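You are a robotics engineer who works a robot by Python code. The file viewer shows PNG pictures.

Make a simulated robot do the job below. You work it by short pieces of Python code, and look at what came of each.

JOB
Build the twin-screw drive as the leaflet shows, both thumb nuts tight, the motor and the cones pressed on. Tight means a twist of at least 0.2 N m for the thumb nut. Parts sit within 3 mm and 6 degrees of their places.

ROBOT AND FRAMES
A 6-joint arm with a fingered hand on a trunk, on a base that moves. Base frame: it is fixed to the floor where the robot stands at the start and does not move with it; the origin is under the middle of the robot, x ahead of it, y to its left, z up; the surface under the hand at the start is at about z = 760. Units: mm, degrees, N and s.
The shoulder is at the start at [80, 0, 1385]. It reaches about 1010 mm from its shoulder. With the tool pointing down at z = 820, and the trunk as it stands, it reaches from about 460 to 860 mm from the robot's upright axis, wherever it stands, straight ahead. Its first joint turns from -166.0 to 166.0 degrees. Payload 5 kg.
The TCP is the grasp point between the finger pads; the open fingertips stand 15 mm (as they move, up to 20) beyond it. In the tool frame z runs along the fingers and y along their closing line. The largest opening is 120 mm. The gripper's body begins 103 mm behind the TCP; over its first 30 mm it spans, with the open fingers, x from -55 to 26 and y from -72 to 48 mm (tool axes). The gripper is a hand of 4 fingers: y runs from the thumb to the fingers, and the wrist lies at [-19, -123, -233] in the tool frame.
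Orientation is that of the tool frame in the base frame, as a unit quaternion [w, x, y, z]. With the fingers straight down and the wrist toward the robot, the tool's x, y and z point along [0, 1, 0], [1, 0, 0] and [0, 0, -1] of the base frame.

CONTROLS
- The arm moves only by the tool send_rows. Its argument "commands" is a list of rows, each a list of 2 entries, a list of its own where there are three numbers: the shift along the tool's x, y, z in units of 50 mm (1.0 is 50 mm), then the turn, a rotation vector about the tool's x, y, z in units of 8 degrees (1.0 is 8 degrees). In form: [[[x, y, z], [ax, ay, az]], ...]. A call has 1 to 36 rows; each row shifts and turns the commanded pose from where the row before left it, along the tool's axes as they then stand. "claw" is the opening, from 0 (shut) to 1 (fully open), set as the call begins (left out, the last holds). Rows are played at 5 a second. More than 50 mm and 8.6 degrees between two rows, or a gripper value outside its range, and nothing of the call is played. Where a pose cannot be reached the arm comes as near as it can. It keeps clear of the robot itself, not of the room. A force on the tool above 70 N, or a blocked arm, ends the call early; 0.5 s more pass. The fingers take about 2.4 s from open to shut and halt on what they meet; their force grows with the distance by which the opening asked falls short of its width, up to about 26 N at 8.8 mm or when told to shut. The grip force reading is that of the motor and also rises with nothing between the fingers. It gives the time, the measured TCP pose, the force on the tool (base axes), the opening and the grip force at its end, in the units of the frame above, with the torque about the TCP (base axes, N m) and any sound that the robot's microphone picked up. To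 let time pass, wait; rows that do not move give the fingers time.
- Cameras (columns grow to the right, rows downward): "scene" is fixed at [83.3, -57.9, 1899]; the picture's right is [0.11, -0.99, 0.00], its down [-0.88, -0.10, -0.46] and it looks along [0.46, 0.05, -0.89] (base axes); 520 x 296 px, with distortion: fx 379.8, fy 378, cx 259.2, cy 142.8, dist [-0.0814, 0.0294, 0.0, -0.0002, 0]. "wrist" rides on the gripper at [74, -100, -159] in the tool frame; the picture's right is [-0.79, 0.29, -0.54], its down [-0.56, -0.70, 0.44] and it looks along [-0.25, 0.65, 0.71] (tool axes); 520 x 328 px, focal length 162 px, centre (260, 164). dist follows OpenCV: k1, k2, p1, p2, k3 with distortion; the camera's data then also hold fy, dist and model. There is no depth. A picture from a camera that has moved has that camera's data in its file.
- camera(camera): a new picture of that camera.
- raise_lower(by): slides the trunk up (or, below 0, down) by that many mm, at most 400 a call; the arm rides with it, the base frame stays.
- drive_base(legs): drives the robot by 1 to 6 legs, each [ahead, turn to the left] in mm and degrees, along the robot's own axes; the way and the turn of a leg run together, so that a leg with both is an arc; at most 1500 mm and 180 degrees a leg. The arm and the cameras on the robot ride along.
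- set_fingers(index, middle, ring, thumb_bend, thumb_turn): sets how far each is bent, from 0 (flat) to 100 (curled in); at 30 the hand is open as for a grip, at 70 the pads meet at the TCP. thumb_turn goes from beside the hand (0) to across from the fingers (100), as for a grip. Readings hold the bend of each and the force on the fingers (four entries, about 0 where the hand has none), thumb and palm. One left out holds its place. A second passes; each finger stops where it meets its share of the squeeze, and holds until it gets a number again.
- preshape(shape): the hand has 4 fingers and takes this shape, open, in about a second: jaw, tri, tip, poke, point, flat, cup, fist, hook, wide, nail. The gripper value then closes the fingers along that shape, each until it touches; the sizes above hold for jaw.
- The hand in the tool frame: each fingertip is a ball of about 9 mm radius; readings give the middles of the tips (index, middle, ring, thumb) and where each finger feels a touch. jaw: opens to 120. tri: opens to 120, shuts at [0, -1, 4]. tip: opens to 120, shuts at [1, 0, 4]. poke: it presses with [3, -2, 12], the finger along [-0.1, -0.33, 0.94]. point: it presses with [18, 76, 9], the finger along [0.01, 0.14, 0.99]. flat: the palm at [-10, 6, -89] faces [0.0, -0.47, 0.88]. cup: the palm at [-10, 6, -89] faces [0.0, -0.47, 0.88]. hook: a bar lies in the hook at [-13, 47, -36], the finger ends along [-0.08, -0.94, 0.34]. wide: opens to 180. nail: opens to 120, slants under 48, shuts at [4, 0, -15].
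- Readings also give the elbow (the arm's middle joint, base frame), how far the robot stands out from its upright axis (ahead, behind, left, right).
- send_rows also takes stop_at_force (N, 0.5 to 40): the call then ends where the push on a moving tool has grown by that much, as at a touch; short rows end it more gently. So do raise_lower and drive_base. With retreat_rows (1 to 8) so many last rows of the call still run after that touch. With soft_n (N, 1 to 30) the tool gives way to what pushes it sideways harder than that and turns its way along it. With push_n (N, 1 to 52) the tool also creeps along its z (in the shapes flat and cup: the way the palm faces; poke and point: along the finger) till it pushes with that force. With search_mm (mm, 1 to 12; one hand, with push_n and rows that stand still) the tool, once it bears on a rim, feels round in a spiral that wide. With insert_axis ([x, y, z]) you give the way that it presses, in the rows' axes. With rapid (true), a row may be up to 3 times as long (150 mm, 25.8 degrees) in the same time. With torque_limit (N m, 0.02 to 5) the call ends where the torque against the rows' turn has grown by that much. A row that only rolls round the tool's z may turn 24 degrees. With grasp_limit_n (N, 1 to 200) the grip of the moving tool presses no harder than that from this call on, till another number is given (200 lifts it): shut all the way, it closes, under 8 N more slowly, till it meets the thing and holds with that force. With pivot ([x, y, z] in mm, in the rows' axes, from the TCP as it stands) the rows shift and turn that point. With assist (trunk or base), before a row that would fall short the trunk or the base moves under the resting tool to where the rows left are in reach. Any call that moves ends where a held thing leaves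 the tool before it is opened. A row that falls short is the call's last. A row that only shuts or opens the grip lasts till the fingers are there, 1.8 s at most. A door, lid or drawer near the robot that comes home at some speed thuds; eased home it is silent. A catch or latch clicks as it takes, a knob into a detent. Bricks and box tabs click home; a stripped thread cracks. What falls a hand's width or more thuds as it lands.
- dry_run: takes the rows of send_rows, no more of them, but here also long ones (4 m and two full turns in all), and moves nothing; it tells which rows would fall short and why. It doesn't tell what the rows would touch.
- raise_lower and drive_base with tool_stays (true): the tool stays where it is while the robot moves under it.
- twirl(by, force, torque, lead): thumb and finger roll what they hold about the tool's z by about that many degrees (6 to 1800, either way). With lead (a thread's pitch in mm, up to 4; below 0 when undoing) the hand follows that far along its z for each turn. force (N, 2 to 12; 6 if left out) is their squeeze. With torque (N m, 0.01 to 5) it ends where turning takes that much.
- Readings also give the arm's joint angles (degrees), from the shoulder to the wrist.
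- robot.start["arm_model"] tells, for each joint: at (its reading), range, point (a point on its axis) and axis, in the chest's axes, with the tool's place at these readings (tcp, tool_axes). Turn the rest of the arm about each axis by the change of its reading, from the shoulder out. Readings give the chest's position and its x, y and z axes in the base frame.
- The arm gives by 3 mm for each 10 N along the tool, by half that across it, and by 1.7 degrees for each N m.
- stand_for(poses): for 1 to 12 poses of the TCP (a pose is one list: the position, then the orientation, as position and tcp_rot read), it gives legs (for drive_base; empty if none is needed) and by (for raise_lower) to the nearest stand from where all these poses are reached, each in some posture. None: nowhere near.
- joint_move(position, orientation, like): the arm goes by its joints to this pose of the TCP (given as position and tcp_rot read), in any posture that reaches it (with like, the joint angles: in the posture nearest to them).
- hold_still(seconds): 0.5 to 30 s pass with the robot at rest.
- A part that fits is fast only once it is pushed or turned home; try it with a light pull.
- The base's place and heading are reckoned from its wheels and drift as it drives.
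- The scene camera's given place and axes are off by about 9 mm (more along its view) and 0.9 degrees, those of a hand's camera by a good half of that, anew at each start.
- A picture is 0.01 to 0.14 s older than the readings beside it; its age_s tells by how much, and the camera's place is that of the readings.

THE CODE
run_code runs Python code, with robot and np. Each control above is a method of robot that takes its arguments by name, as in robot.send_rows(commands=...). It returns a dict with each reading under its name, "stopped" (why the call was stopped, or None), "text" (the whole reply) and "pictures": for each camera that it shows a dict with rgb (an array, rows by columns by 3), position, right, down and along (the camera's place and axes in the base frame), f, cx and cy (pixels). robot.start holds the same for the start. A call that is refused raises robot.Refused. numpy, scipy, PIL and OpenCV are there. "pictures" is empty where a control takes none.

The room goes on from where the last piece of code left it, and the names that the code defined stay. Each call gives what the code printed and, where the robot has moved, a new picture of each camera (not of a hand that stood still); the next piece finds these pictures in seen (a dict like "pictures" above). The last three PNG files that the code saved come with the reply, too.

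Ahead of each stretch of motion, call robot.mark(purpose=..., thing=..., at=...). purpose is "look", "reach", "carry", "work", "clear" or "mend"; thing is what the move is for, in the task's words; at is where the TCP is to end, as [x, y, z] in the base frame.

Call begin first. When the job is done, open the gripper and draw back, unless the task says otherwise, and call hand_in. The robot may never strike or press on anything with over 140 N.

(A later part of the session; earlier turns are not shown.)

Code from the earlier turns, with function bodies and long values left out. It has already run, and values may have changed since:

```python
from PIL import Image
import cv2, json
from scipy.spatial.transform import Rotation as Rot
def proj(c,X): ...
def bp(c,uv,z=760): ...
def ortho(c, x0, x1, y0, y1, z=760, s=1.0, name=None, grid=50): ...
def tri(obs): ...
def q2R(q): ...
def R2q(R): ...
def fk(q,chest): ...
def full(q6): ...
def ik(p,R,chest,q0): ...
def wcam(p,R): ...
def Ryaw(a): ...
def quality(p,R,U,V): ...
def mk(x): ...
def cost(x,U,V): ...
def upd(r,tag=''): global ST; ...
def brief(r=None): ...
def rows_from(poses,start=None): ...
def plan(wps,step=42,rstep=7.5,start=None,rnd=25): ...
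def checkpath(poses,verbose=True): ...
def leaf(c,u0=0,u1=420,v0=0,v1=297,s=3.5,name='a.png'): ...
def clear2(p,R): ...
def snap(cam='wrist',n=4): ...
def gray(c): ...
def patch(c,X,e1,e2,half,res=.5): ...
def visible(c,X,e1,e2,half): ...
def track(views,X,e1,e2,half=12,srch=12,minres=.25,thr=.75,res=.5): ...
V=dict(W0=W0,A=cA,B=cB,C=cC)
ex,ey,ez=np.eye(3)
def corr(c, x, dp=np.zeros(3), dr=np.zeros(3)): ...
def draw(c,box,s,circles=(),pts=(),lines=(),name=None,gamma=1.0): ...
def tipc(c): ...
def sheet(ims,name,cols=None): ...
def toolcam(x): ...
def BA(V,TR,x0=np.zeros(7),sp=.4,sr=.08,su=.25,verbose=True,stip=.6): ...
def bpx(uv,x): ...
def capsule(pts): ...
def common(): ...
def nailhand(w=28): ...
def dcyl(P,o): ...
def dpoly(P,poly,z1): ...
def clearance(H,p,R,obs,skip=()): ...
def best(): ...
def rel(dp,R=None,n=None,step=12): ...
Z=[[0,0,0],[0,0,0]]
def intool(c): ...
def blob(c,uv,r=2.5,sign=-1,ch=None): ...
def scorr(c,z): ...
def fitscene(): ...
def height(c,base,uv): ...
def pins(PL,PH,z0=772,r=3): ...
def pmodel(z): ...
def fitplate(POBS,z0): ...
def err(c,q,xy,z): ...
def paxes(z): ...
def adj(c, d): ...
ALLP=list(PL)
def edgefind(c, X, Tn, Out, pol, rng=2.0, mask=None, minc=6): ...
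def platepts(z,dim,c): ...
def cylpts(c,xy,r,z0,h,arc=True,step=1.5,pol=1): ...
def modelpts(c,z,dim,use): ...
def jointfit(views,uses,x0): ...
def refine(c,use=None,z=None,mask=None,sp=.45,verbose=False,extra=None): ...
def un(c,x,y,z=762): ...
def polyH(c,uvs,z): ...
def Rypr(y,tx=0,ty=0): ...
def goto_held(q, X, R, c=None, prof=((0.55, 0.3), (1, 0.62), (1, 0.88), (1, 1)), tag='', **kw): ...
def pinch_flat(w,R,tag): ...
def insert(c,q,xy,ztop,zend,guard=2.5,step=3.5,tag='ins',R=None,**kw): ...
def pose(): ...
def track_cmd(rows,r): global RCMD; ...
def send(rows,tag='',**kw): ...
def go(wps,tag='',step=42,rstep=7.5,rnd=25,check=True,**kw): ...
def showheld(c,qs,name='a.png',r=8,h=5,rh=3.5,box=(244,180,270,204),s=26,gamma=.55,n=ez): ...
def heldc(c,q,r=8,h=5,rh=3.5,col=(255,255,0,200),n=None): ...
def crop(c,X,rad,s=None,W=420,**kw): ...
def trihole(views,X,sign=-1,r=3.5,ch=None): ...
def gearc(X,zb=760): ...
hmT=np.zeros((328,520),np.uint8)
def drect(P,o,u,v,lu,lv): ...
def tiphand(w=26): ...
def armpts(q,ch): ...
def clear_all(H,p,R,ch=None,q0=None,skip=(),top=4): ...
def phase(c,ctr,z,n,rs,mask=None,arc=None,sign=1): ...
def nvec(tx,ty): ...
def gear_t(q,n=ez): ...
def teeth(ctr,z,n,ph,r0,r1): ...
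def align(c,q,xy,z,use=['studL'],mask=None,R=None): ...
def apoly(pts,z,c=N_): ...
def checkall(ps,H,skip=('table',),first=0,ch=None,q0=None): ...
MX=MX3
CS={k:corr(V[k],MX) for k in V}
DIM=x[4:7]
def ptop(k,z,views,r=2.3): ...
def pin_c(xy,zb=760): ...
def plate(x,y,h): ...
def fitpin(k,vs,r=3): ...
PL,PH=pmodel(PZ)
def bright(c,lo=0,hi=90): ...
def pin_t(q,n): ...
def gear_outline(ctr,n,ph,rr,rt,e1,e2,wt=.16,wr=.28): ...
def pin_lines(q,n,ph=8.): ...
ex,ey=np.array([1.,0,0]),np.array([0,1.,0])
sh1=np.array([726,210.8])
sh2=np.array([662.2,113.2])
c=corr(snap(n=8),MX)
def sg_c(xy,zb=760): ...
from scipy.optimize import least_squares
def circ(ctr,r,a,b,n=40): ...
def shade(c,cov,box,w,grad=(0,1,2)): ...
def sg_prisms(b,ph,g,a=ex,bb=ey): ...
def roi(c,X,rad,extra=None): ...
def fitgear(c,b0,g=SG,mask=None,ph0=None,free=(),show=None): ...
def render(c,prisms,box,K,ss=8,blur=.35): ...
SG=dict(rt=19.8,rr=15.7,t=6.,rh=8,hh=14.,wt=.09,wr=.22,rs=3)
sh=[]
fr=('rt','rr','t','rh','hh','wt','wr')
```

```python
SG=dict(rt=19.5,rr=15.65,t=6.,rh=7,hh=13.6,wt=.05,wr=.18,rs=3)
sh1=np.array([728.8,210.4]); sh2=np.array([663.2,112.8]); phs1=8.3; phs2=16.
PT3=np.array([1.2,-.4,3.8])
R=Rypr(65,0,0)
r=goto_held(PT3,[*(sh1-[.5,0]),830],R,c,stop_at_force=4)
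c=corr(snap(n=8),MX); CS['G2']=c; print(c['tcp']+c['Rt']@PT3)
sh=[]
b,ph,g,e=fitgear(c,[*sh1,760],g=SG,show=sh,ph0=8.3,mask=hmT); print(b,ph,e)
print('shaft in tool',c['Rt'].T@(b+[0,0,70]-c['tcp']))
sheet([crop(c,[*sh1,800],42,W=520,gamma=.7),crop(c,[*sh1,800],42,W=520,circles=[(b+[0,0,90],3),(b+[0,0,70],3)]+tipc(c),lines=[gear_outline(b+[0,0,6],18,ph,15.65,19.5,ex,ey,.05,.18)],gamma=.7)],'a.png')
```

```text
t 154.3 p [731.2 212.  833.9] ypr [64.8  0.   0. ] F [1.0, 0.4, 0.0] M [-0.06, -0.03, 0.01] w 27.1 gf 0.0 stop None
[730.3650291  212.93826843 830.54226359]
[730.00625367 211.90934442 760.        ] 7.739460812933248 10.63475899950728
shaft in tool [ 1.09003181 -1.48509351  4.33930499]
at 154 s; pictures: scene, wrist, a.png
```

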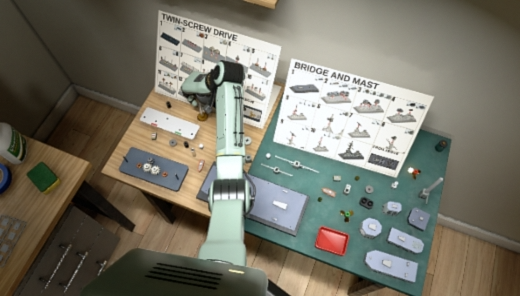

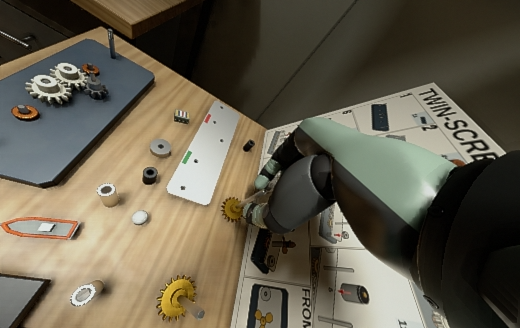

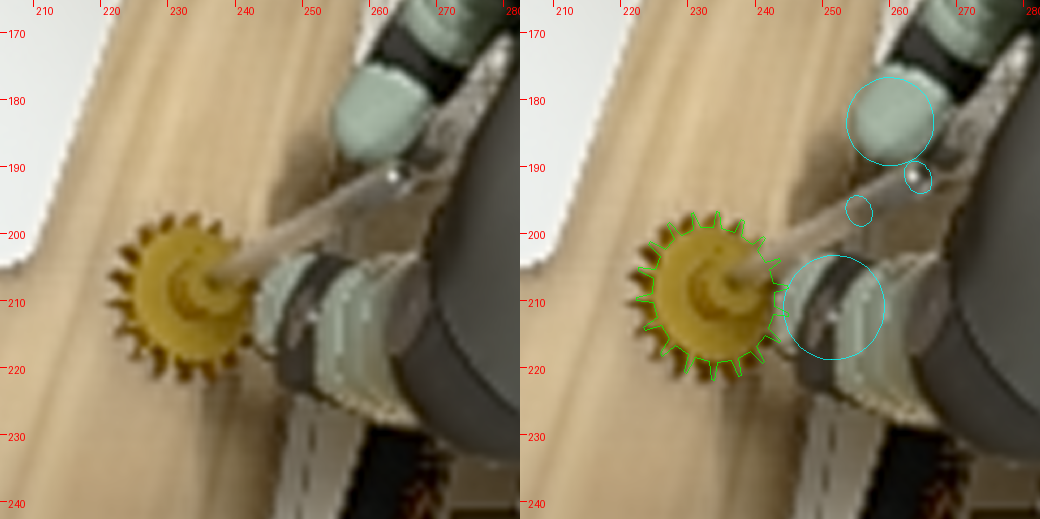

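```python
q_open=c['Rt'].T@(b-c['tcp']); print(q_open)
r=send([[[0,-1.0/50,0],[0,0,0]]]+[Z]*5,'grip sh1',claw=0,grasp_limit_n=12)
print(r['fingertips'],r.get('touch'),r['finger forces'])
c=corr(snap(n=8),MX); CS['G3']=c
b,ph,g,e=fitgear(c,[*sh1,760],g=SG,show=sh,ph0=8.3,mask=hmT); print(b,ph,e)
print('bottom in tool',c['Rt'].T@(b-c['tcp']),c['tcp'])
sheet([crop(c,[*sh1,800],42,W=520,gamma=.7),crop(c,[*sh1,800],42,W=520,circles=[(b+[0,0,90],3),(b+[0,0,70],3)]+tipc(c),lines=[gear_outline(b+[0,0,6],18,ph,15.65,19.5,ex,ey,.05,.18)],gamma=.7)],'a.png')
```

```text
[ 1.03626028 -1.65075371 74.33766169]
t 155.9 p [730.1 211.3 833.3] ypr [64.8 -0.1 -0.1] F [0.5, -0.3, -0.6] M [-0.01, 0.02, 0.02] w 2.6 gf 11.8 stop None
[[2.7, 8.9, 4.4], [-11.8, -4.2, -55.6], [-33.1, -8.3, -66.2], [0.0, -12.4, 3.1]] [[2.4, 1.7, 4.6], None, None, [0.3, -4.3, 3.1]] [2.1, 0.0, 0.0, 0.1, 1.9, 0.1]
[729.04216771 210.91193954 760.        ] 7.985499402220178 9.771600512556342
bottom in tool [ 0.92180946 -1.14056533 73.38418857] [730.08017797 211.36000981 833.39467685]
at 156 s; pictures: scene, wrist, a.png
```

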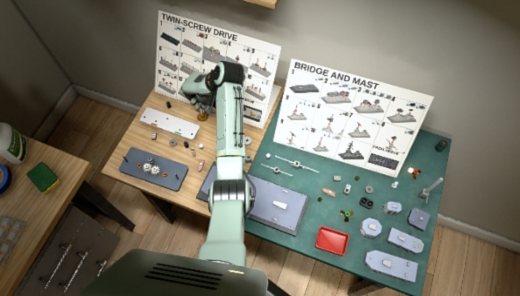

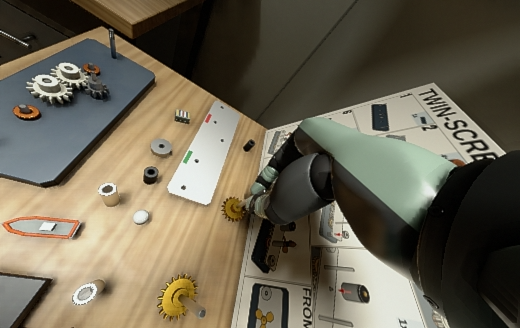

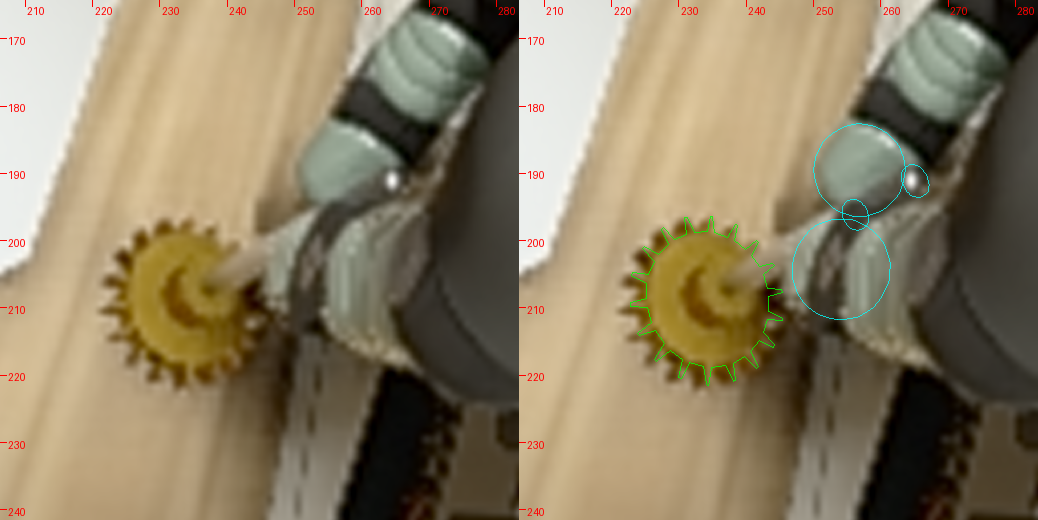

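```python
r=send([Z]*2,'grip sh1',claw=0,grasp_limit_n=20)
print(r['fingertips'],r.get('touch'),r['finger forces'])
c=corr(snap(n=8),MX); CS['G3']=c
b,ph,g,e=fitgear(c,[*sh1,760],g=SG,show=sh,ph0=8.3,mask=hmT); print(b,ph,e)
print('bottom in tool',c['Rt'].T@(b-c['tcp']),c['tcp'])
sheet([crop(c,[*sh1,800],42,W=520,gamma=.7),crop(c,[*sh1,800],42,W=520,circles=[(b+[0,0,90],3),(b+[0,0,70],3)]+tipc(c),lines=[gear_outline(b+[0,0,6],18,ph,15.65,19.5,ex,ey,.05,.18)],gamma=.7)],'a.png')
```

```text
t 156.8 p [730.4 211.6 834.5] ypr [64.8 -0.1 -0.1] F [0.2, 0.3, 0.6] M [0.03, 0.03, 0.02] w 4.3 gf 19.7 stop None
[[2.7, 7.1, 4.3], [-10.7, -3.6, -65.5], [-33.3, -7.3, -74.9], [-1.1, -10.8, 3.0]] [[1.7, 2.4, 4.3], None, None, [0.6, -3.9, 3.2]] [17.1, 0.0, 0.0, 0.0, 16.9, 0.0]
[729.71585303 210.15788608 760.        ] 14.270798388928686 8.444104361989455
bottom in tool [ 0.32110117 -2.09975526 74.23724068] [730.72368593 211.76243587 834.24696838]
at 157 s; pictures: scene, wrist, a.png
```

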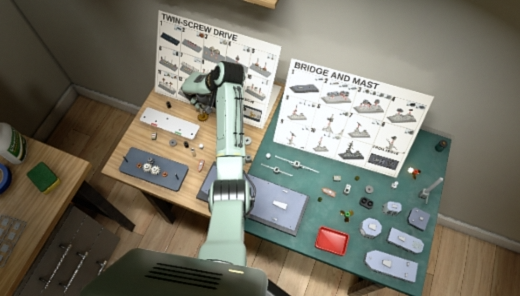

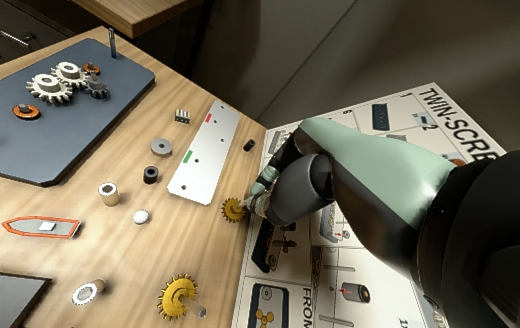

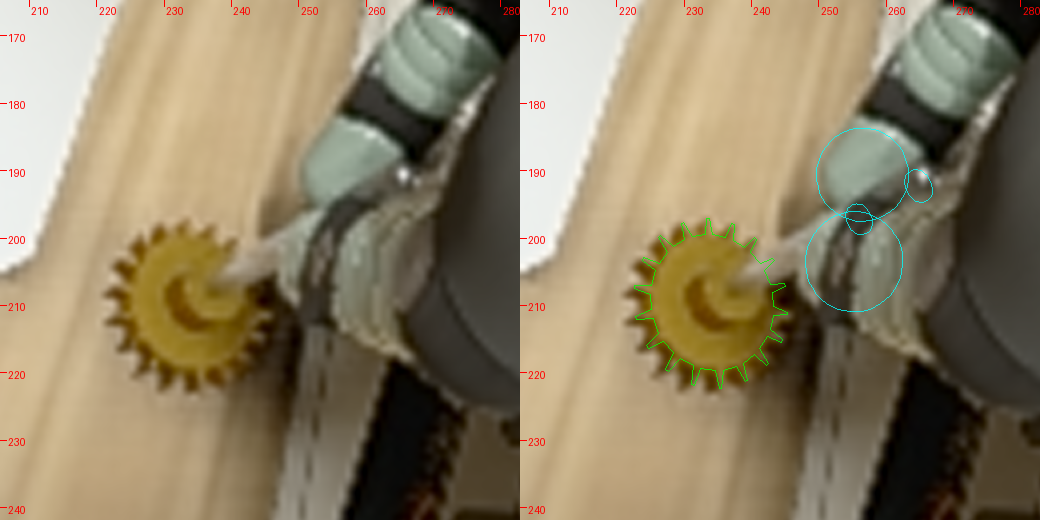

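```python
def wrap(a,p): return (a+p/2)%p-p/2
def meshphase(phA,nA,nB,h): return (h+180-wrap(phA+180/nA-h,360/nA)*nA/nB)%(360/nB)
def yaw_of(c): return float(np.degrees(np.arctan2(c['Rt'][1,1],c['Rt'][0,1])))
c4=CS['P4']
phL=phase(c4,PL['idL'],787,14,[13.5,14.3,15],arc=(120,120)); phR=phase(c4,PL['idR'],787,14,[13.5,14.3,15],arc=(230,140)); print(phL,phR)
want=meshphase(phL[0],14,18,77.2); print('want',want)
QS=c['Rt'].T@(b-c['tcp']); QS[2]=73.9; phT=ph-yaw_of(c)
yaw=65+wrap(want-ph,20); print('yaw',yaw)
Rg=Rypr(yaw,0,0); p0,R0=pose(); xy=PL['shL']
tgt=np.r_[xy-[2,0],802]-Rg@QS
wps=[(p0+[0,0,55],R0),(p0+[-40,35,75],R0),(tgt+[25,-15,35],Rg),(tgt+[0,0,22],Rg),(tgt,Rg)]
Hs=np.r_[tiphand(8),[[19*np.cos(a)*.8,19*np.sin(a)*.8,70,4.5] for a in np.arange(12)*np.pi/6]]
checkall(plan(wps,step=36),Hs,skip=('table','sh1','g1'))
robot.mark(purpose='carry',thing='shaft gear',at=[float(xy[0]),float(xy[1]),854])
r=go(wps,'carry sh1',step=36)
print(r['fingertips'],r.get('touch'),r['finger forces'])
c=refine(corr(snap(n=8),MX),use=['studL','studR','shR'],mask=hmT); CS['G4']=c
print(err(c,QS,xy,800))
bb=c['tcp']+c['Rt']@QS
draw(c,(195,170,285,250),11,circles=pins(PL,PH),lines=[gear_outline(bb+[0,0,6],18,phT+yaw_of(c),15.65,19.5,ex,ey,.05,.18)],gamma=.8,name='a.png')
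```

```text
(1.4, 27.5) (6.3, 31.8)
want 6.155555555555566
yaw 56.88475716662688
ik 0.0 j6 96 n 12 leaf1:19 leaf1:37 top:49 top:57 top:59 top:59 nut1:63 pinions:39 pinions:25 pinions:20 gearL:18 gearL:8
t 159.6 p [515.6 378.4 875. ] ypr [56.8  0.1  0.2] F [-0.6, 0.5, -1.3] M [0.03, 0.0, 0.01] w 3.9 gf 20.0 stop None
[[2.7, 7.1, 4.3], [-11.2, -1.5, -69.2], [-33.0, -5.1, -78.4], [-1.1, -10.8, 3.0]] [[1.9, 1.1, 4.1], None, None, [1.4, -4.0, 3.2]] [17.1, 0.1, 0.0, 0.1, 17.2, 0.0]
refine [-0.64  0.07  0.04 -0.07  0.    0.06] 152 med px 0.14
[ 2.66418511  0.67650469 -1.13948665]
at 160 s; pictures: scene, wrist, a.png
```

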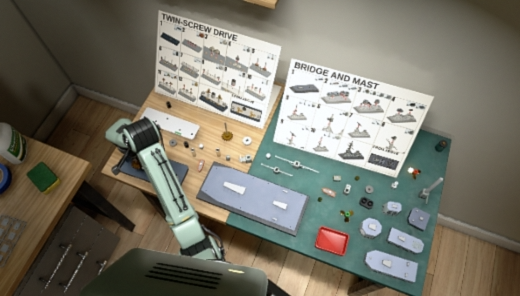

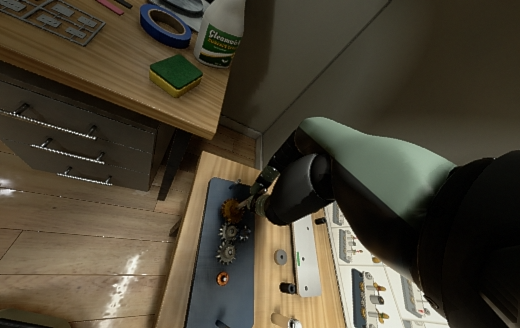

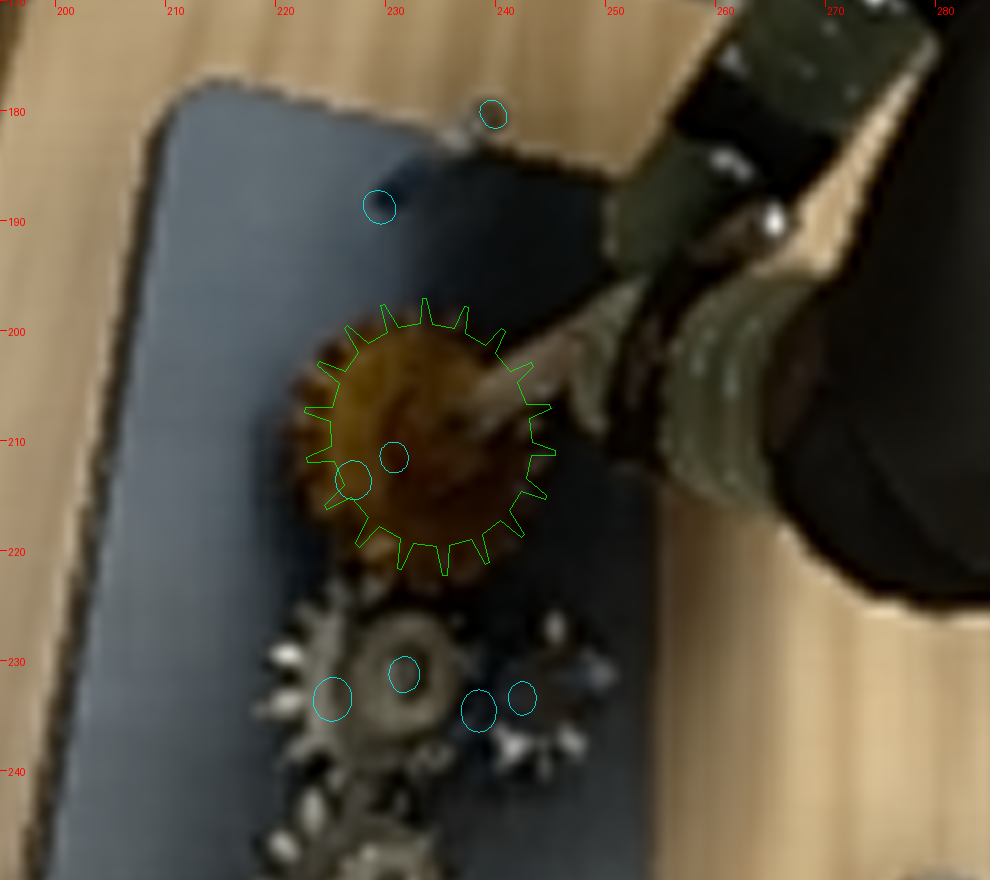

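```python
c=refine(corr(snap(n=24),MX),use=['studL','studR','shR'],mask=hmT); CS['G4']=c
def gam(c,g=.6,hi=160):
    o=dict(c); o['rgb']=255*(np.clip(np.asarray(c['rgb'],float),0,None)/hi)**g; return o
sh=[]
bb=c['tcp']+c['Rt']@QS
b,ph,g,e=fitgear(gam(c),bb,g=SG,show=sh,ph0=(phT+yaw_of(c))%20,mask=hmT); print(b-bb,ph,(phT+yaw_of(c))%20,e, c['Rt'].T@(b-c['tcp']))
sheet([crop(gam(c),bb+[0,0,8],24,W=520),crop(gam(c),bb+[0,0,8],24,W=520,lines=[gear_outline(b+[0,0,6],18,ph,15.65,19.5,ex,ey,.05,.18)],circles=[(b+[0,0,13.6],7)]),sh[0].resize((520,270)),crop(gam(c),bb+[0,0,75],22,W=520,circles=[(b+[0,0,90],3),(b+[0,0,50],3)])],'a.png',cols=2)
```

```text
refine [-0.64  0.08  0.04 -0.07  0.    0.06] 152 med px 0.14
[-1.44117975 -1.39809681  0.        ] 6.339108956651096 6.462058112993525 18.918221840604105 [ 0.76593531 -4.06075752 73.89258921]
at 160 s; pictures: a.png
```

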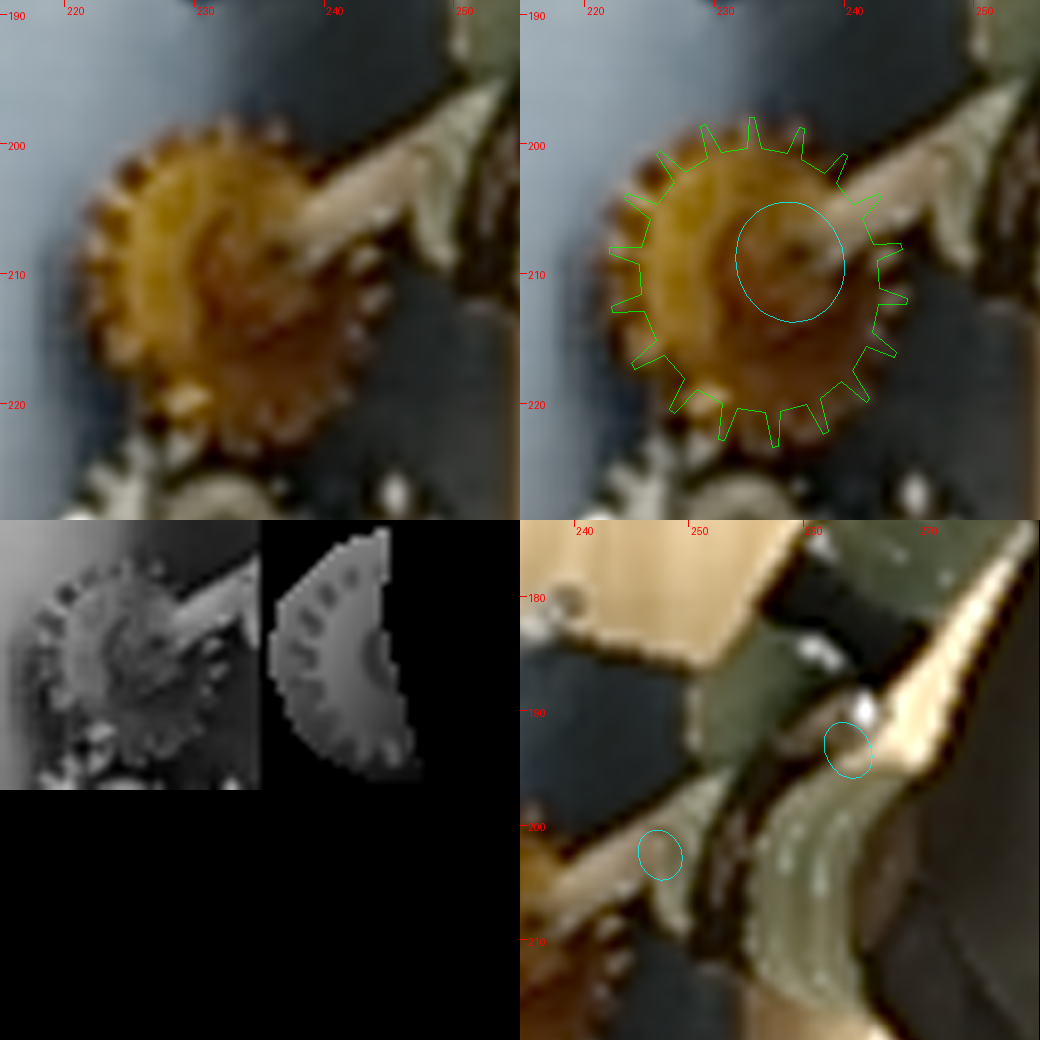

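```python
mk=np.zeros((328,520),bool); mk[:,246:]=True; mk[224:,:]=True
def fitgear(c,b0,g=SG,mask=None,ph0=None,free=(),show=None,n=ez):
    box,w=roi(c,b0,23,mask); b0=np.array(b0,float); a=ex-n*(ex@n); a/=np.linalg.norm(a); bb_=np.cross(n,a)
    def G(x):
        gg=dict(g); gg.update({k:g[k]+x[3+i]*(.05 if k in('wt','wr') else 1) for i,k in enumerate(free)}); return gg
    def f(x,full=False):
        o=shade(c,render(c,sg_prisms(b0+[x[0],x[1],0],x[2]*3,G(x),a,bb_),box,6),box,w); return o if full else o[0]
    x=np.zeros(3+len(free))
    if ph0 is None: x[2]=min(np.arange(0,20,2.5)/3,key=lambda p:(f(np.r_[0,0,p,x[3:]])**2).sum())
    else: x[2]=ph0/3
    def jac(x,h=.15): return np.stack([(f(x+h*e)-f(x-h*e))/(2*h) for e in np.eye(len(x))],1)
    s=least_squares(f,x,jac,loss='soft_l1',f_scale=12,max_nfev=25); x=s.x
    _,M,Y=f(x,True)
    if show is not None: show.append(Image.fromarray(np.clip(cv2.resize(np.c_[Y,M*w],None,fx=8,fy=8,interpolation=cv2.INTER_CUBIC),0,255).astype(np.uint8)).convert('RGB'))
    return b0+[x[0],x[1],0],(x[2]*3)%20,G(x),np.sqrt((s.fun**2).sum()/w.sum())
def hl(c,uv,r=2):
    g=gray(c); u0,v0=int(uv[0]),int(uv[1]); P=g[v0-r:v0+r+1,u0-r:u0+r+1]; P=np.clip(P-(P.max()+np.median(P))/2,0,None)
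    v,u=np.mgrid[v0-r:v0+r+1,u0-r:u0+r+1]+.5; return np.array([(P*u).sum(),(P*v).sum()])/P.sum()
# highlight offset, from the view in which the shaft stood vertical
g2=CS['G2']; b2,_,_,_=fitgear(g2,[730,211.9,760],ph0=8,mask=mk); off=hl(g2,(263.7,191.3))-proj(g2,b2+[0,0,90]); print('off',off)
n=ez.copy(); sh=[]
for it in range(2):
    b,ph,g,e=fitgear(gam(c),b,ph0=ph,mask=mk,n=n,show=sh)
    top=bp(c,hl(c,(265.3,190))-off,b[2]+90); n=(top-b)/np.linalg.norm(top-b)
    print(c['Rt'].T@(b-c['tcp']),c['Rt'].T@(top-c['tcp']),ph,e,n)
a=ex-n*(ex@n); a/=np.linalg.norm(a)
sheet([crop(gam(c),bb+[0,0,8],24,W=520,lines=[gear_outline(b+6*n,18,ph,15.65,19.5,a,np.cross(n,a),.05,.18)],circles=[(b+13.6*n,7,n),(b+13.6*n,3,n),(b+30*n,3,n)]),sh[-1].resize((520,270))],'a.png')
```

```text
off [-0.77143411 -0.11859241]
[ 1.19557175 -3.25767446 73.89291269] [ -0.81906252   1.33139693 -16.11073125] 7.991081776174062 22.418023070721663 [0.04915444 0.02993525 0.99834249]
[ 1.33063945 -3.5602395  73.89356113] [ -0.81906252   1.33139693 -16.11073125] 8.520685916127182 22.462760215317523 [0.05222383 0.03193316 0.99812471]
at 160 s; pictures: a.png
```

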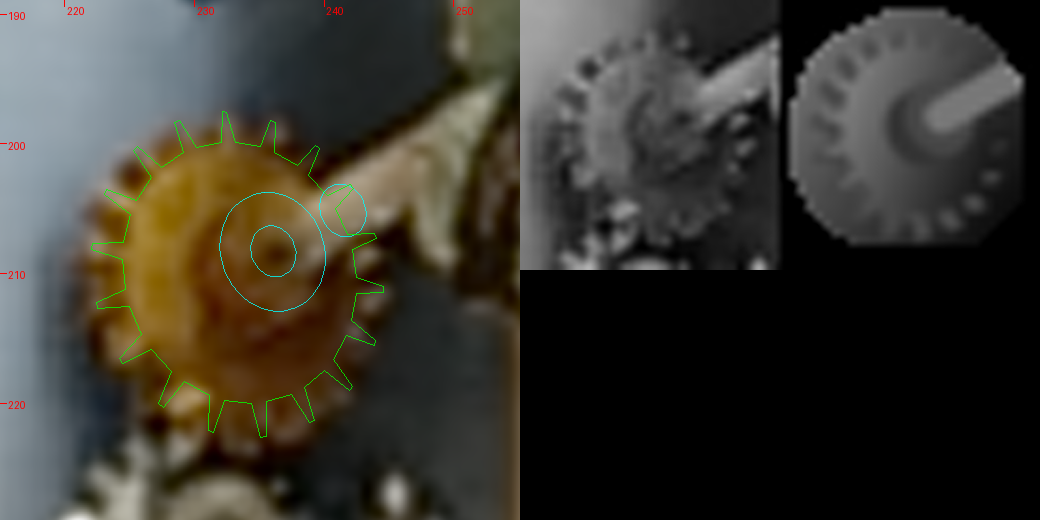

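```python
g2=CS['G2']; g1=CS['G1']
sheet([draw(gam(g2,.8,255),(200,150,300,260),5.2),draw(gam(g1,.8,255),(200,150,300,260),5.2),draw(gam(CS['P4'],.8,255),(190,130,310,290),4.3),draw(gam(c,.6,255),(170,150,290,310),4.3)],'a.png',cols=2)
tip=g2['tcp']+g2['Rt']@g2['tips'][0]; s=bp(g2,[248,190],760); d=tip-s; print(tip,s,d/d[2])
```

```text
[739.76725206 232.17040252 828.99263857] [760.2649891  248.91134138 760.        ] [-0.29710035 -0.24264819  1.        ]
at 160 s; pictures: a.png
```

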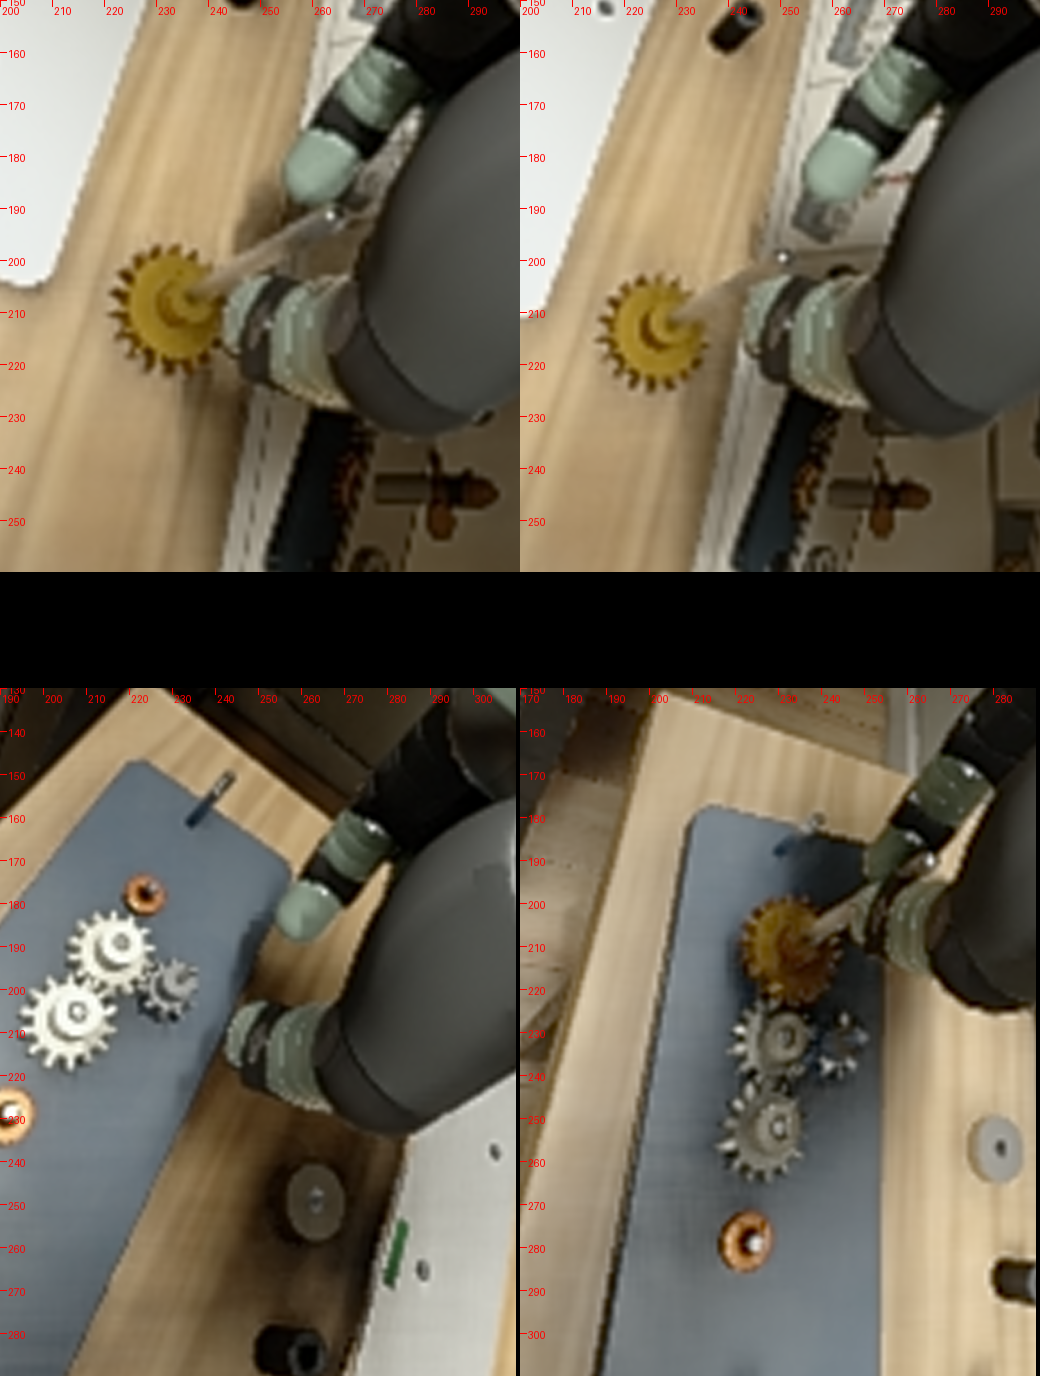

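```python
def move_held(c,q,X,Rn,n=4,tag='',prof=None,**kw):
    # tool point q goes straight to X while the tool turns to the commanded orientation Rn
    pm,Rm=pose(); rv=Rot.from_matrix(Rm.T@Rn).as_rotvec(); X0=c['tcp']+c['Rt']@q; ps=[]
    prof=prof or [((1-np.cos(np.pi*(i+1)/n))/2*.5+.5*(i+1)/n,)*2 for i in range(n)]
    for a,b_ in prof:
        dR=Rot.from_rotvec(rv*a).as_matrix()
        ps.append((pm+(np.array(X)-X0)*[a,a,b_]+c['Rt']@q-c['Rt']@dR@q,Rm@dR))
    return send(rows_from(ps),tag,**kw)
def upright(n):
    v=np.cross(n,ez); return Rot.from_rotvec(v/np.linalg.norm(v)*np.arccos(np.clip(n@ez,-1,1))).as_matrix()
Rz=lambda a:Rot.from_euler('z',a,degrees=True).as_matrix()
QS=np.array([1.05,-3.75,73.9]); nS=c['Rt'].T@n; phT=7.4-yaw_of(c)
pm,Rm=pose(); Rn=Rz(39)@upright(n)@Rm
print(robot.dry_run(commands=rows_from([(pm,Rn)]))['text'][:100])
r=move_held(c,QS,[*xy,793],Rn,n=7,tag='align sh1',stop_at_force=4)
c=refine(corr(snap(n=16),MX),use=['studL','studR','shR'],mask=hmT); CS['G5']=c
bb=c['tcp']+c['Rt']@QS; n=c['Rt']@nS; print(bb,xy,n,r.get('touch'))
mk=np.zeros((328,520),bool); mk[:,246:]=True
sh=[]; b,ph,g,e=fitgear(gam(c,.7,220),bb,ph0=(phT+yaw_of(c))%20,mask=mk,n=n,show=sh); print(b,ph,e,c['Rt'].T@(b-c['tcp']))
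a=ex-n*(ex@n); a/=np.linalg.norm(a)
sheet([crop(gam(c,.7,220),bb+[0,0,8],34,W=520),crop(gam(c,.7,220),bb+[0,0,8],34,W=520,lines=[gear_outline(b+6*n,18,ph,15.65,19.5,a,np.cross(n,a),.05,.18)],circles=[(b+13.6*n,7,n),(b+13.6*n,3,n),(b+30*n,3,n)]+pins(PL,PH)),sh[-1].resize((520,270))],'a.png',cols=2)
```

```text
every row is in reach
fingertips at the last pose, as now bent (base frame): [[511.0, 387.0, 872.0],
t 161.4 p [514.4 378.6 867.4] ypr [96.  -3.1 -1.7] F [-0.1, -0.2, -1.3] M [-0.02, -0.02, 0.0] w 3.6 gf 20.1 stop None
refine [ 0.18 -0.19 -0.6   0.02  0.   -0.27] 131 med px 0.22
[516.17116933 378.94609008 792.56209533] [516.23821915 378.47992386] [-0.00181856 -0.00129328  0.99996529] [[1.7, 3.1, 3.5], None, None, [0.4, -2.9, 2.5]]
[515.95357928 378.3310048  792.56209533] 4.7453256844353575 25.22009735755883 [ 1.32595051 -4.33967166 73.86582635]
at 161 s; pictures: scene, wrist, a.png
```

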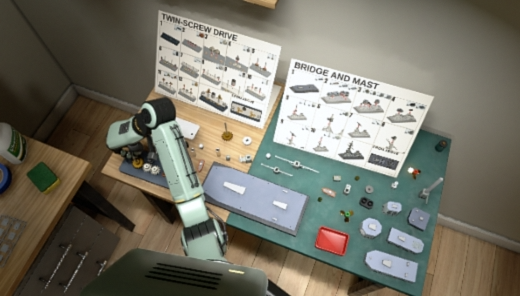

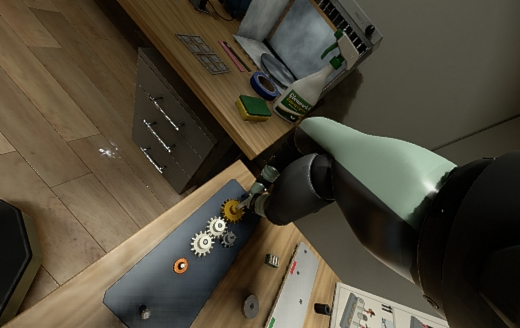

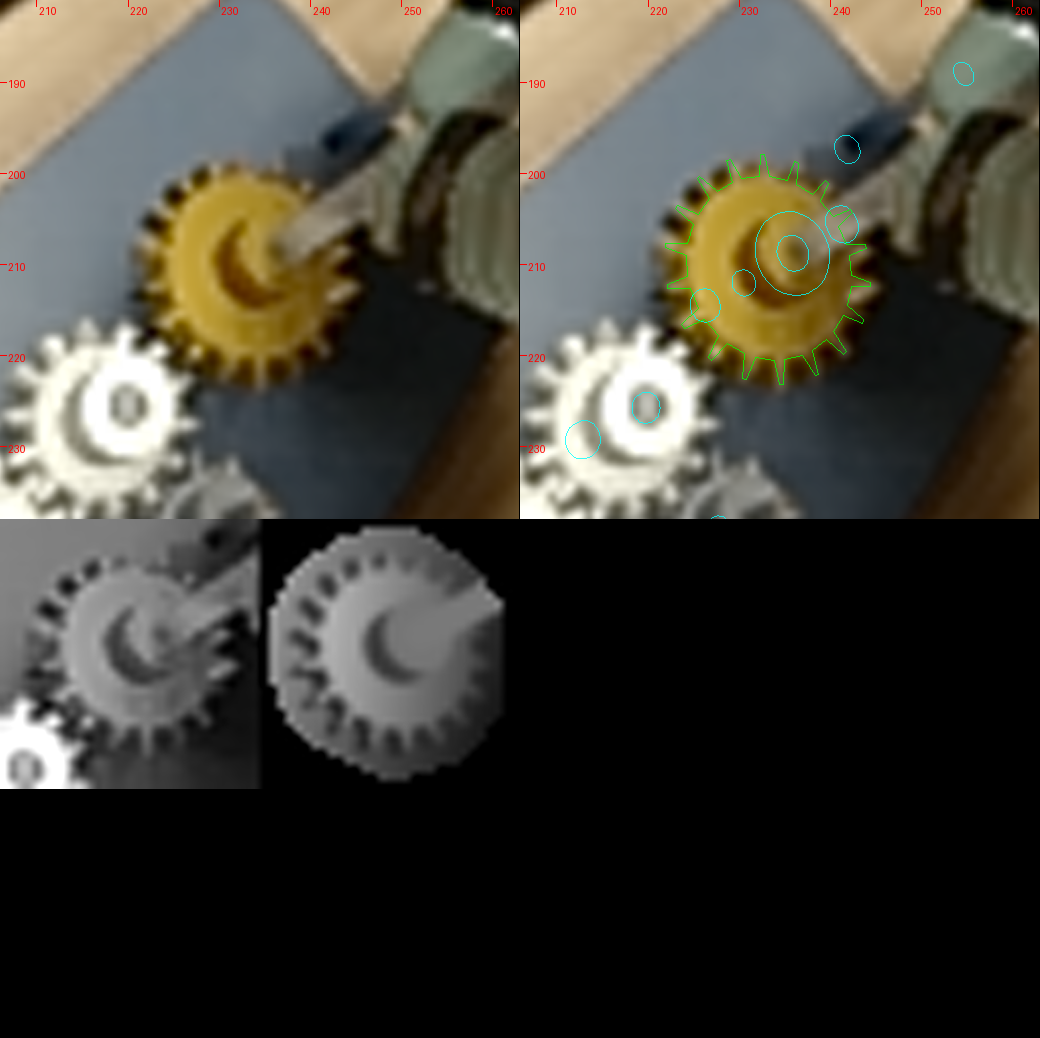

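```python
QS=c['Rt'].T@(b-c['tcp']); phT=ph-yaw_of(c)
pm,Rm=pose()
r=move_held(c,QS,[*(xy-[.15,0]),779],Rz(1.2)@Rm,prof=[(1,.18),(1,.34),(1,.5),(1,.67),(1,.84),(1,1)],tag='ins sh1',stop_at_force=4)
print(r.get('touch'),r['finger forces'])
c=refine(corr(snap(n=16),MX),use=['studR','shR'],mask=hmT); CS['G6']=c
bb=c['tcp']+c['Rt']@QS; n=c['Rt']@nS; print(bb,xy,n)
sh=[]; b,ph,g,e=fitgear(gam(c,.7,220),bb,ph0=(phT+yaw_of(c))%20,mask=mk,n=n,show=sh); print(b,ph,e,c['Rt'].T@(b-c['tcp']))
a=ex-n*(ex@n); a/=np.linalg.norm(a)
sheet([crop(gam(c,.7,220),bb+[0,0,8],34,W=520),crop(gam(c,.7,220),bb+[0,0,8],34,W=520,lines=[gear_outline(b+6*n,18,ph,15.65,19.5,a,np.cross(n,a),.05,.18)],circles=[(b+13.6*n,7,n),(b+13.6*n,3,n),(b+30*n,3,n)]+pins(PL,PH))],'a.png',cols=2)
```

```text
t 162.8 p [514.2 378.  861.7] ypr [96.8 -3.  -1.6] F [0.0, 0.2, 0.7] M [0.02, -0.04, 0.02] w 3.3 gf 19.8 stop stopped in row 5: the force on the tool changed by as much as was asked; the commanded pose now lies on the row's line, as far along as the tool got
[[2.2, 3.3, 3.9], None, None, [1.1, -3.0, 2.9]] [17.7, 0.0, 0.0, 0.0, 17.3, 0.1]
refine [ 0.65 -0.26 -0.1  -0.   -0.03  0.08] 109 med px 0.12
[516.86250104 377.68782313 788.23997288] [516.23821915 378.47992386] [-0.005123    0.00116229  0.99991633]
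[516.78509441 377.53746825 788.23997288] 5.690177176646791 35.142463385412746 [ 1.41681059 -4.47894045 73.85595313]
at 163 s; pictures: scene, wrist, a.png
```

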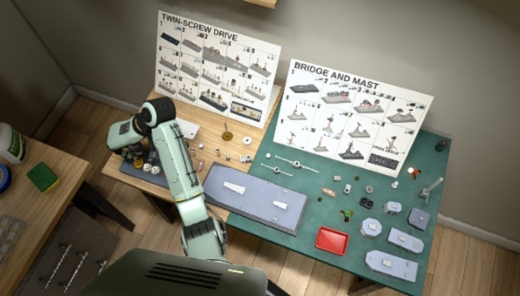

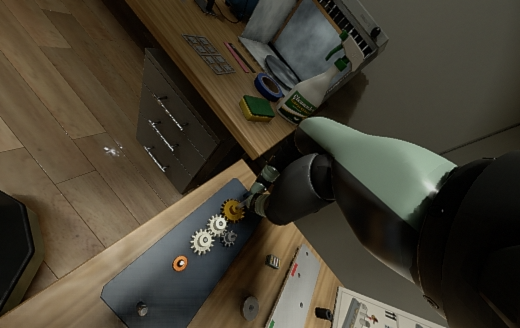

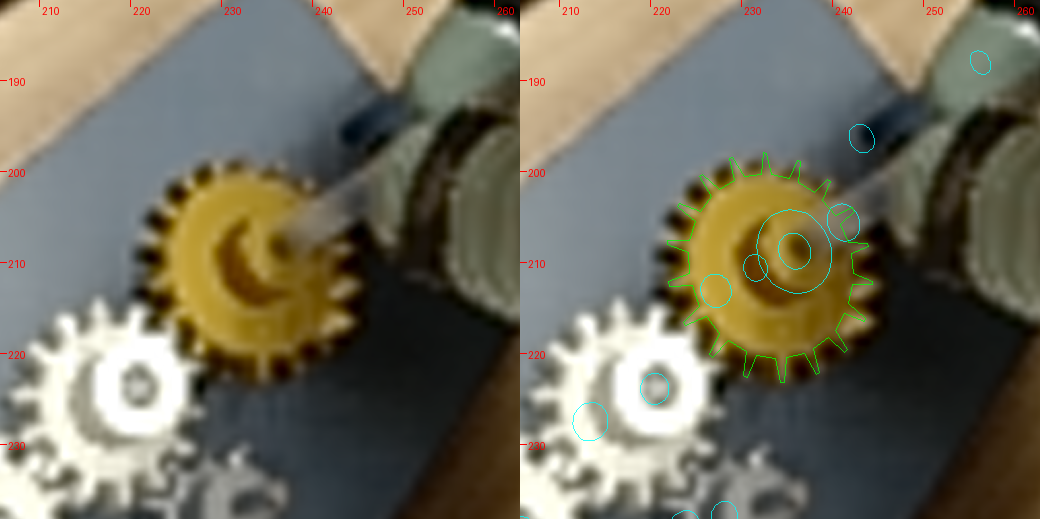

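```python
print(ALLP,DIM)
for k in ('G5','G6'):
    v=CS[k]
    print(k,v['tcp'],phase(v,PL['idL'],787,14,[13.5,14.3,15],arc=(170,90)),phase(v,PL['idR'],787,14,[13.5,14.3,15],arc=(230,140)))
ims=[]
for k in ('G5','G6'):
    v=CS[k]
    for nm in ('idL','idR','shR'):
        X=np.r_[PL[nm],PH[nm]]; ims.append(crop(v,X,9,W=340,circles=[(X,2.5),(X,7.8 if nm!='shR' else 2.5)],pts=[X],gamma=1.5))
sheet(ims,'a.png',cols=3)
```

```text
['studL', 'shL', 'idL', 'idR', 'shR', 'studR', 'pin'] [107.0026952   54.14104585  38.08029016]
G5 [515.35171553 378.51549558 866.56166847] (1.3, 28.9) (6.8, 30.4)
G6 [516.00877354 378.04317794 862.23932617] (0.0, 27.4) (7.5, 32.6)
at 163 s; pictures: a.png
```

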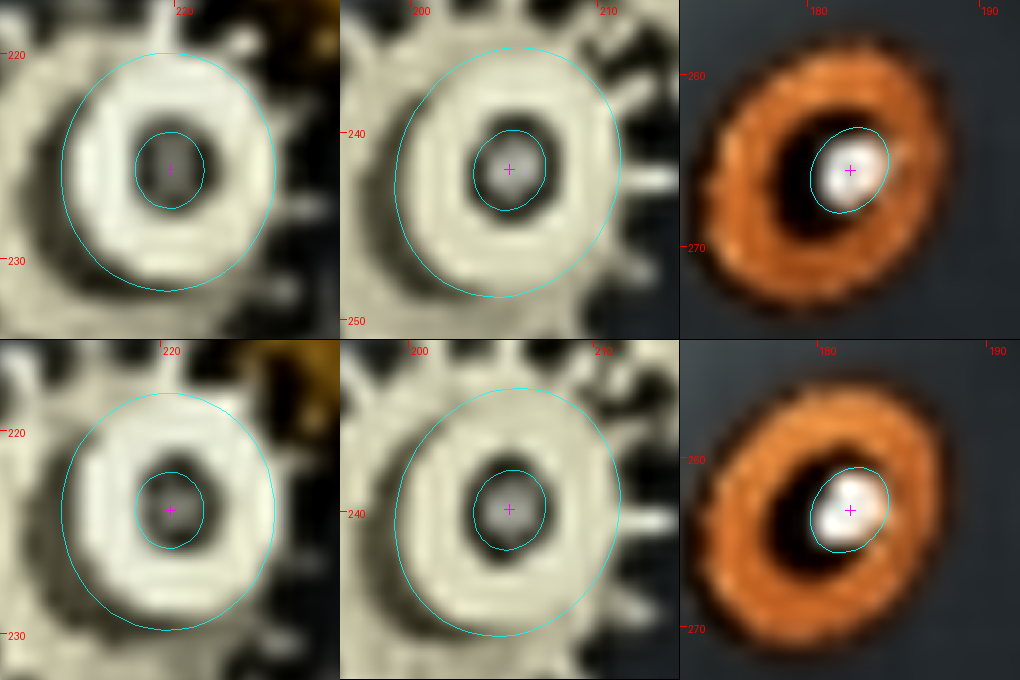

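```python
n=c['Rt']@nS
b,ph,g,e=fitgear(gam(c,.7,220),np.r_[b[:2],787.6],ph0=ph,mask=mk,n=n); print(b,ph,xy-b[:2])
QS=c['Rt'].T@(b-c['tcp']); d=np.r_[xy-b[:2],0]
pm,Rm=pose()
r=send(rows_from([(pm+[0,0,1.5]+d*.3,Rm),(pm+[0,0,1.5]+d,Rm)]),'shift')
c=refine(corr(snap(n=12),MX),use=['studR','shR'],mask=hmT); CS['G7']=c
bb=c['tcp']+c['Rt']@QS
b,ph,g,e=fitgear(gam(c,.7,220),bb,ph0=ph,mask=mk,n=n); print(bb,b,ph,'left',xy-b[:2])
```

```text
[516.97067174 377.81027713 787.6       ] 5.431761523056534 [-0.73245259  0.66964673]
t 163.5 p [515.  380.1 862.8] ypr [96.8 -3.  -1.6] F [-0.3, 0.1, -1.1] M [0.03, 0.03, -0.02] w 3.3 gf 20.1 stop None
refine [ 0.68 -0.81 -0.29 -0.07 -0.03  0.08] 104 med px 0.12
[516.01377199 379.11401741 788.07820552] [516.71229005 378.76254449 788.07820552] 6.084336842963694 left [-0.47407089 -0.28262063]
at 164 s; pictures: scene, wrist
```

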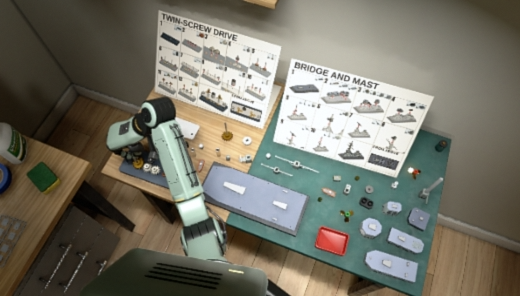

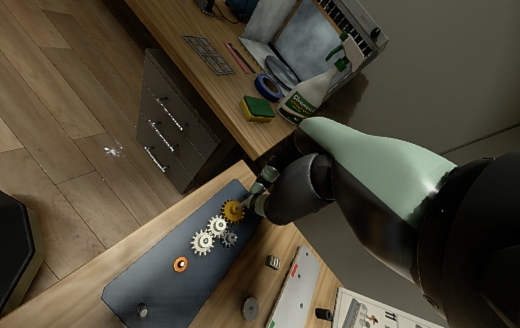

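```python
pm,Rm=pose(); d=np.array([-.45,-.05,0])
r=send(rows_from([(pm+d+[0,0,-z],Rm) for z in (.5,2.5,5,7.5,10)]),'ins sh1',stop_at_force=4)
print(r.get('touch'),r['finger forces'])
c=refine(corr(snap(n=12),MX),use=['studR','shR'],mask=hmT); CS['G8']=c
bb=c['tcp']+c['Rt']@QS
b,ph,g,e=fitgear(gam(c,.7,220),bb,ph0=ph,mask=mk,n=n); print(bb,b,ph,'left',xy-b[:2])
a=ex-n*(ex@n); a/=np.linalg.norm(a)
sheet([crop(gam(c,.7,220),bb+[0,0,8],34,W=520),crop(gam(c,.7,220),bb+[0,0,8],34,W=520,lines=[gear_outline(b+6*n,18,ph,15.65,19.5,a,np.cross(n,a),.05,.18)],circles=[(b+13.6*n,7,n),(b+13.6*n,3,n),(b+30*n,3,n)]+pins(PL,PH))],'a.png',cols=2)
```

```text
t 164.8 p [514.2 379.3 863. ] ypr [96.8 -3.  -1.6] F [0.2, 0.6, -0.5] M [-0.01, 0.01, -0.01] w 3.3 gf 20.3 stop stopped in row 4: the force on the tool changed by as much as was asked; the commanded pose now lies on the row's line, as far along as the tool got
[[2.1, 2.6, 4.1], None, None, [0.6, -3.0, 2.9]] [17.3, 0.0, 0.1, 0.0, 17.3, 0.0]
refine [ 0.64 -1.27 -0.1  -0.08 -0.02  0.08] 111 med px 0.17
[516.3675358  378.95470387 787.461016  ] [516.73382262 378.39825591 787.461016  ] 6.105475473501677 left [-0.49560346  0.08166795]
at 165 s; pictures: scene, wrist, a.png
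```

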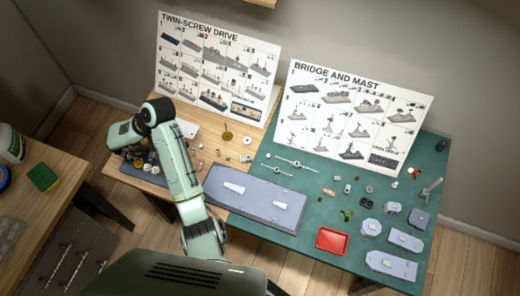

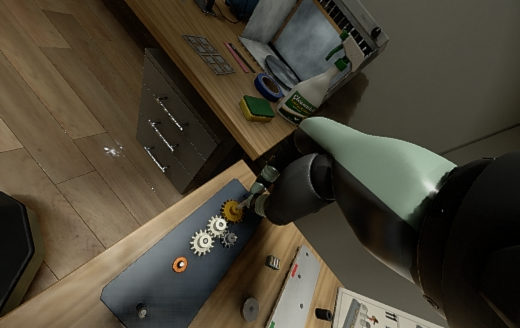

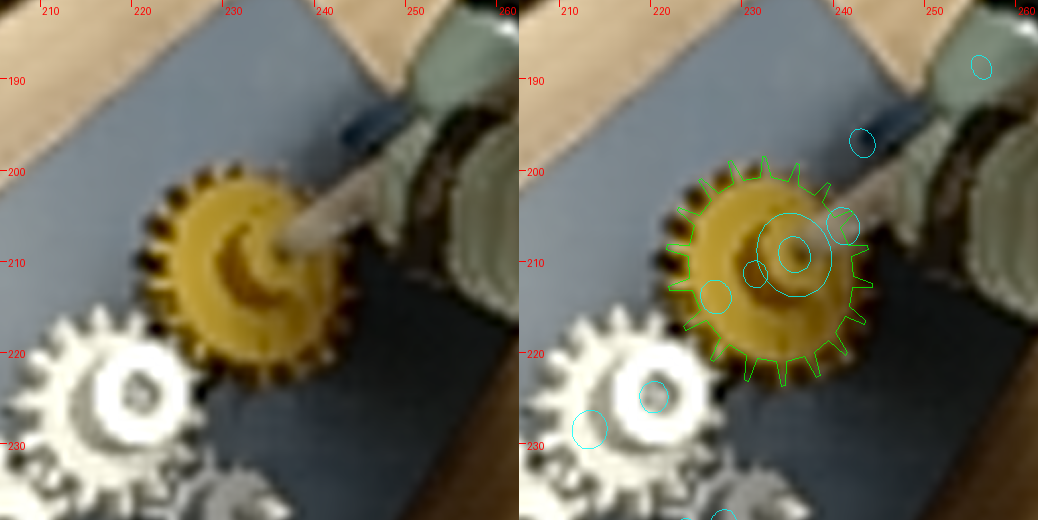

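```python
def gear_now(tag,ph,z=None,use=['studR','shR'],nf=12):
    c=refine(corr(snap(n=nf),MX),use=use,mask=hmT); CS[tag]=c
    bb=c['tcp']+c['Rt']@QS; n=c['Rt']@nS
    if z: bb[2]=z
    b,ph,g,e=fitgear(gam(c,.7,220),bb,ph0=ph,mask=mk,n=n); print('model',bb.round(2),'fit',b.round(2),round(ph,1),'left',(xy-b[:2]).round(2),'tool',(c['Rt'].T@(b-c['tcp'])).round(2))
    return c,b,ph
QS=c['Rt'].T@(b-c['tcp'])
pm,Rm=pose(); d=np.array([-.7,0,0])
r=send(rows_from([(pm+[0,0,1.8],Rm),(pm+[0,0,1.8]+d,Rm),(pm+[0,0,1.0]+d,Rm)]),'shift')
c,b,ph=gear_now('G9',ph)
```

```text
t 165.9 p [513.9 378.5 864.4] ypr [96.8 -3.  -1.6] F [0.5, 0.2, -1.5] M [-0.02, 0.01, 0.03] w 3.3 gf 20.1 stop None
refine [-0.25 -1.28 -0.54 -0.04  0.02  0.06] 120 med px 0.13
model [514.92 377.42 788.48] fit [514.92 377.42 788.48] 6.1 left [1.31 1.06] tool [ 0.92 -4.87 74.49]
at 166 s; pictures: scene, wrist
```

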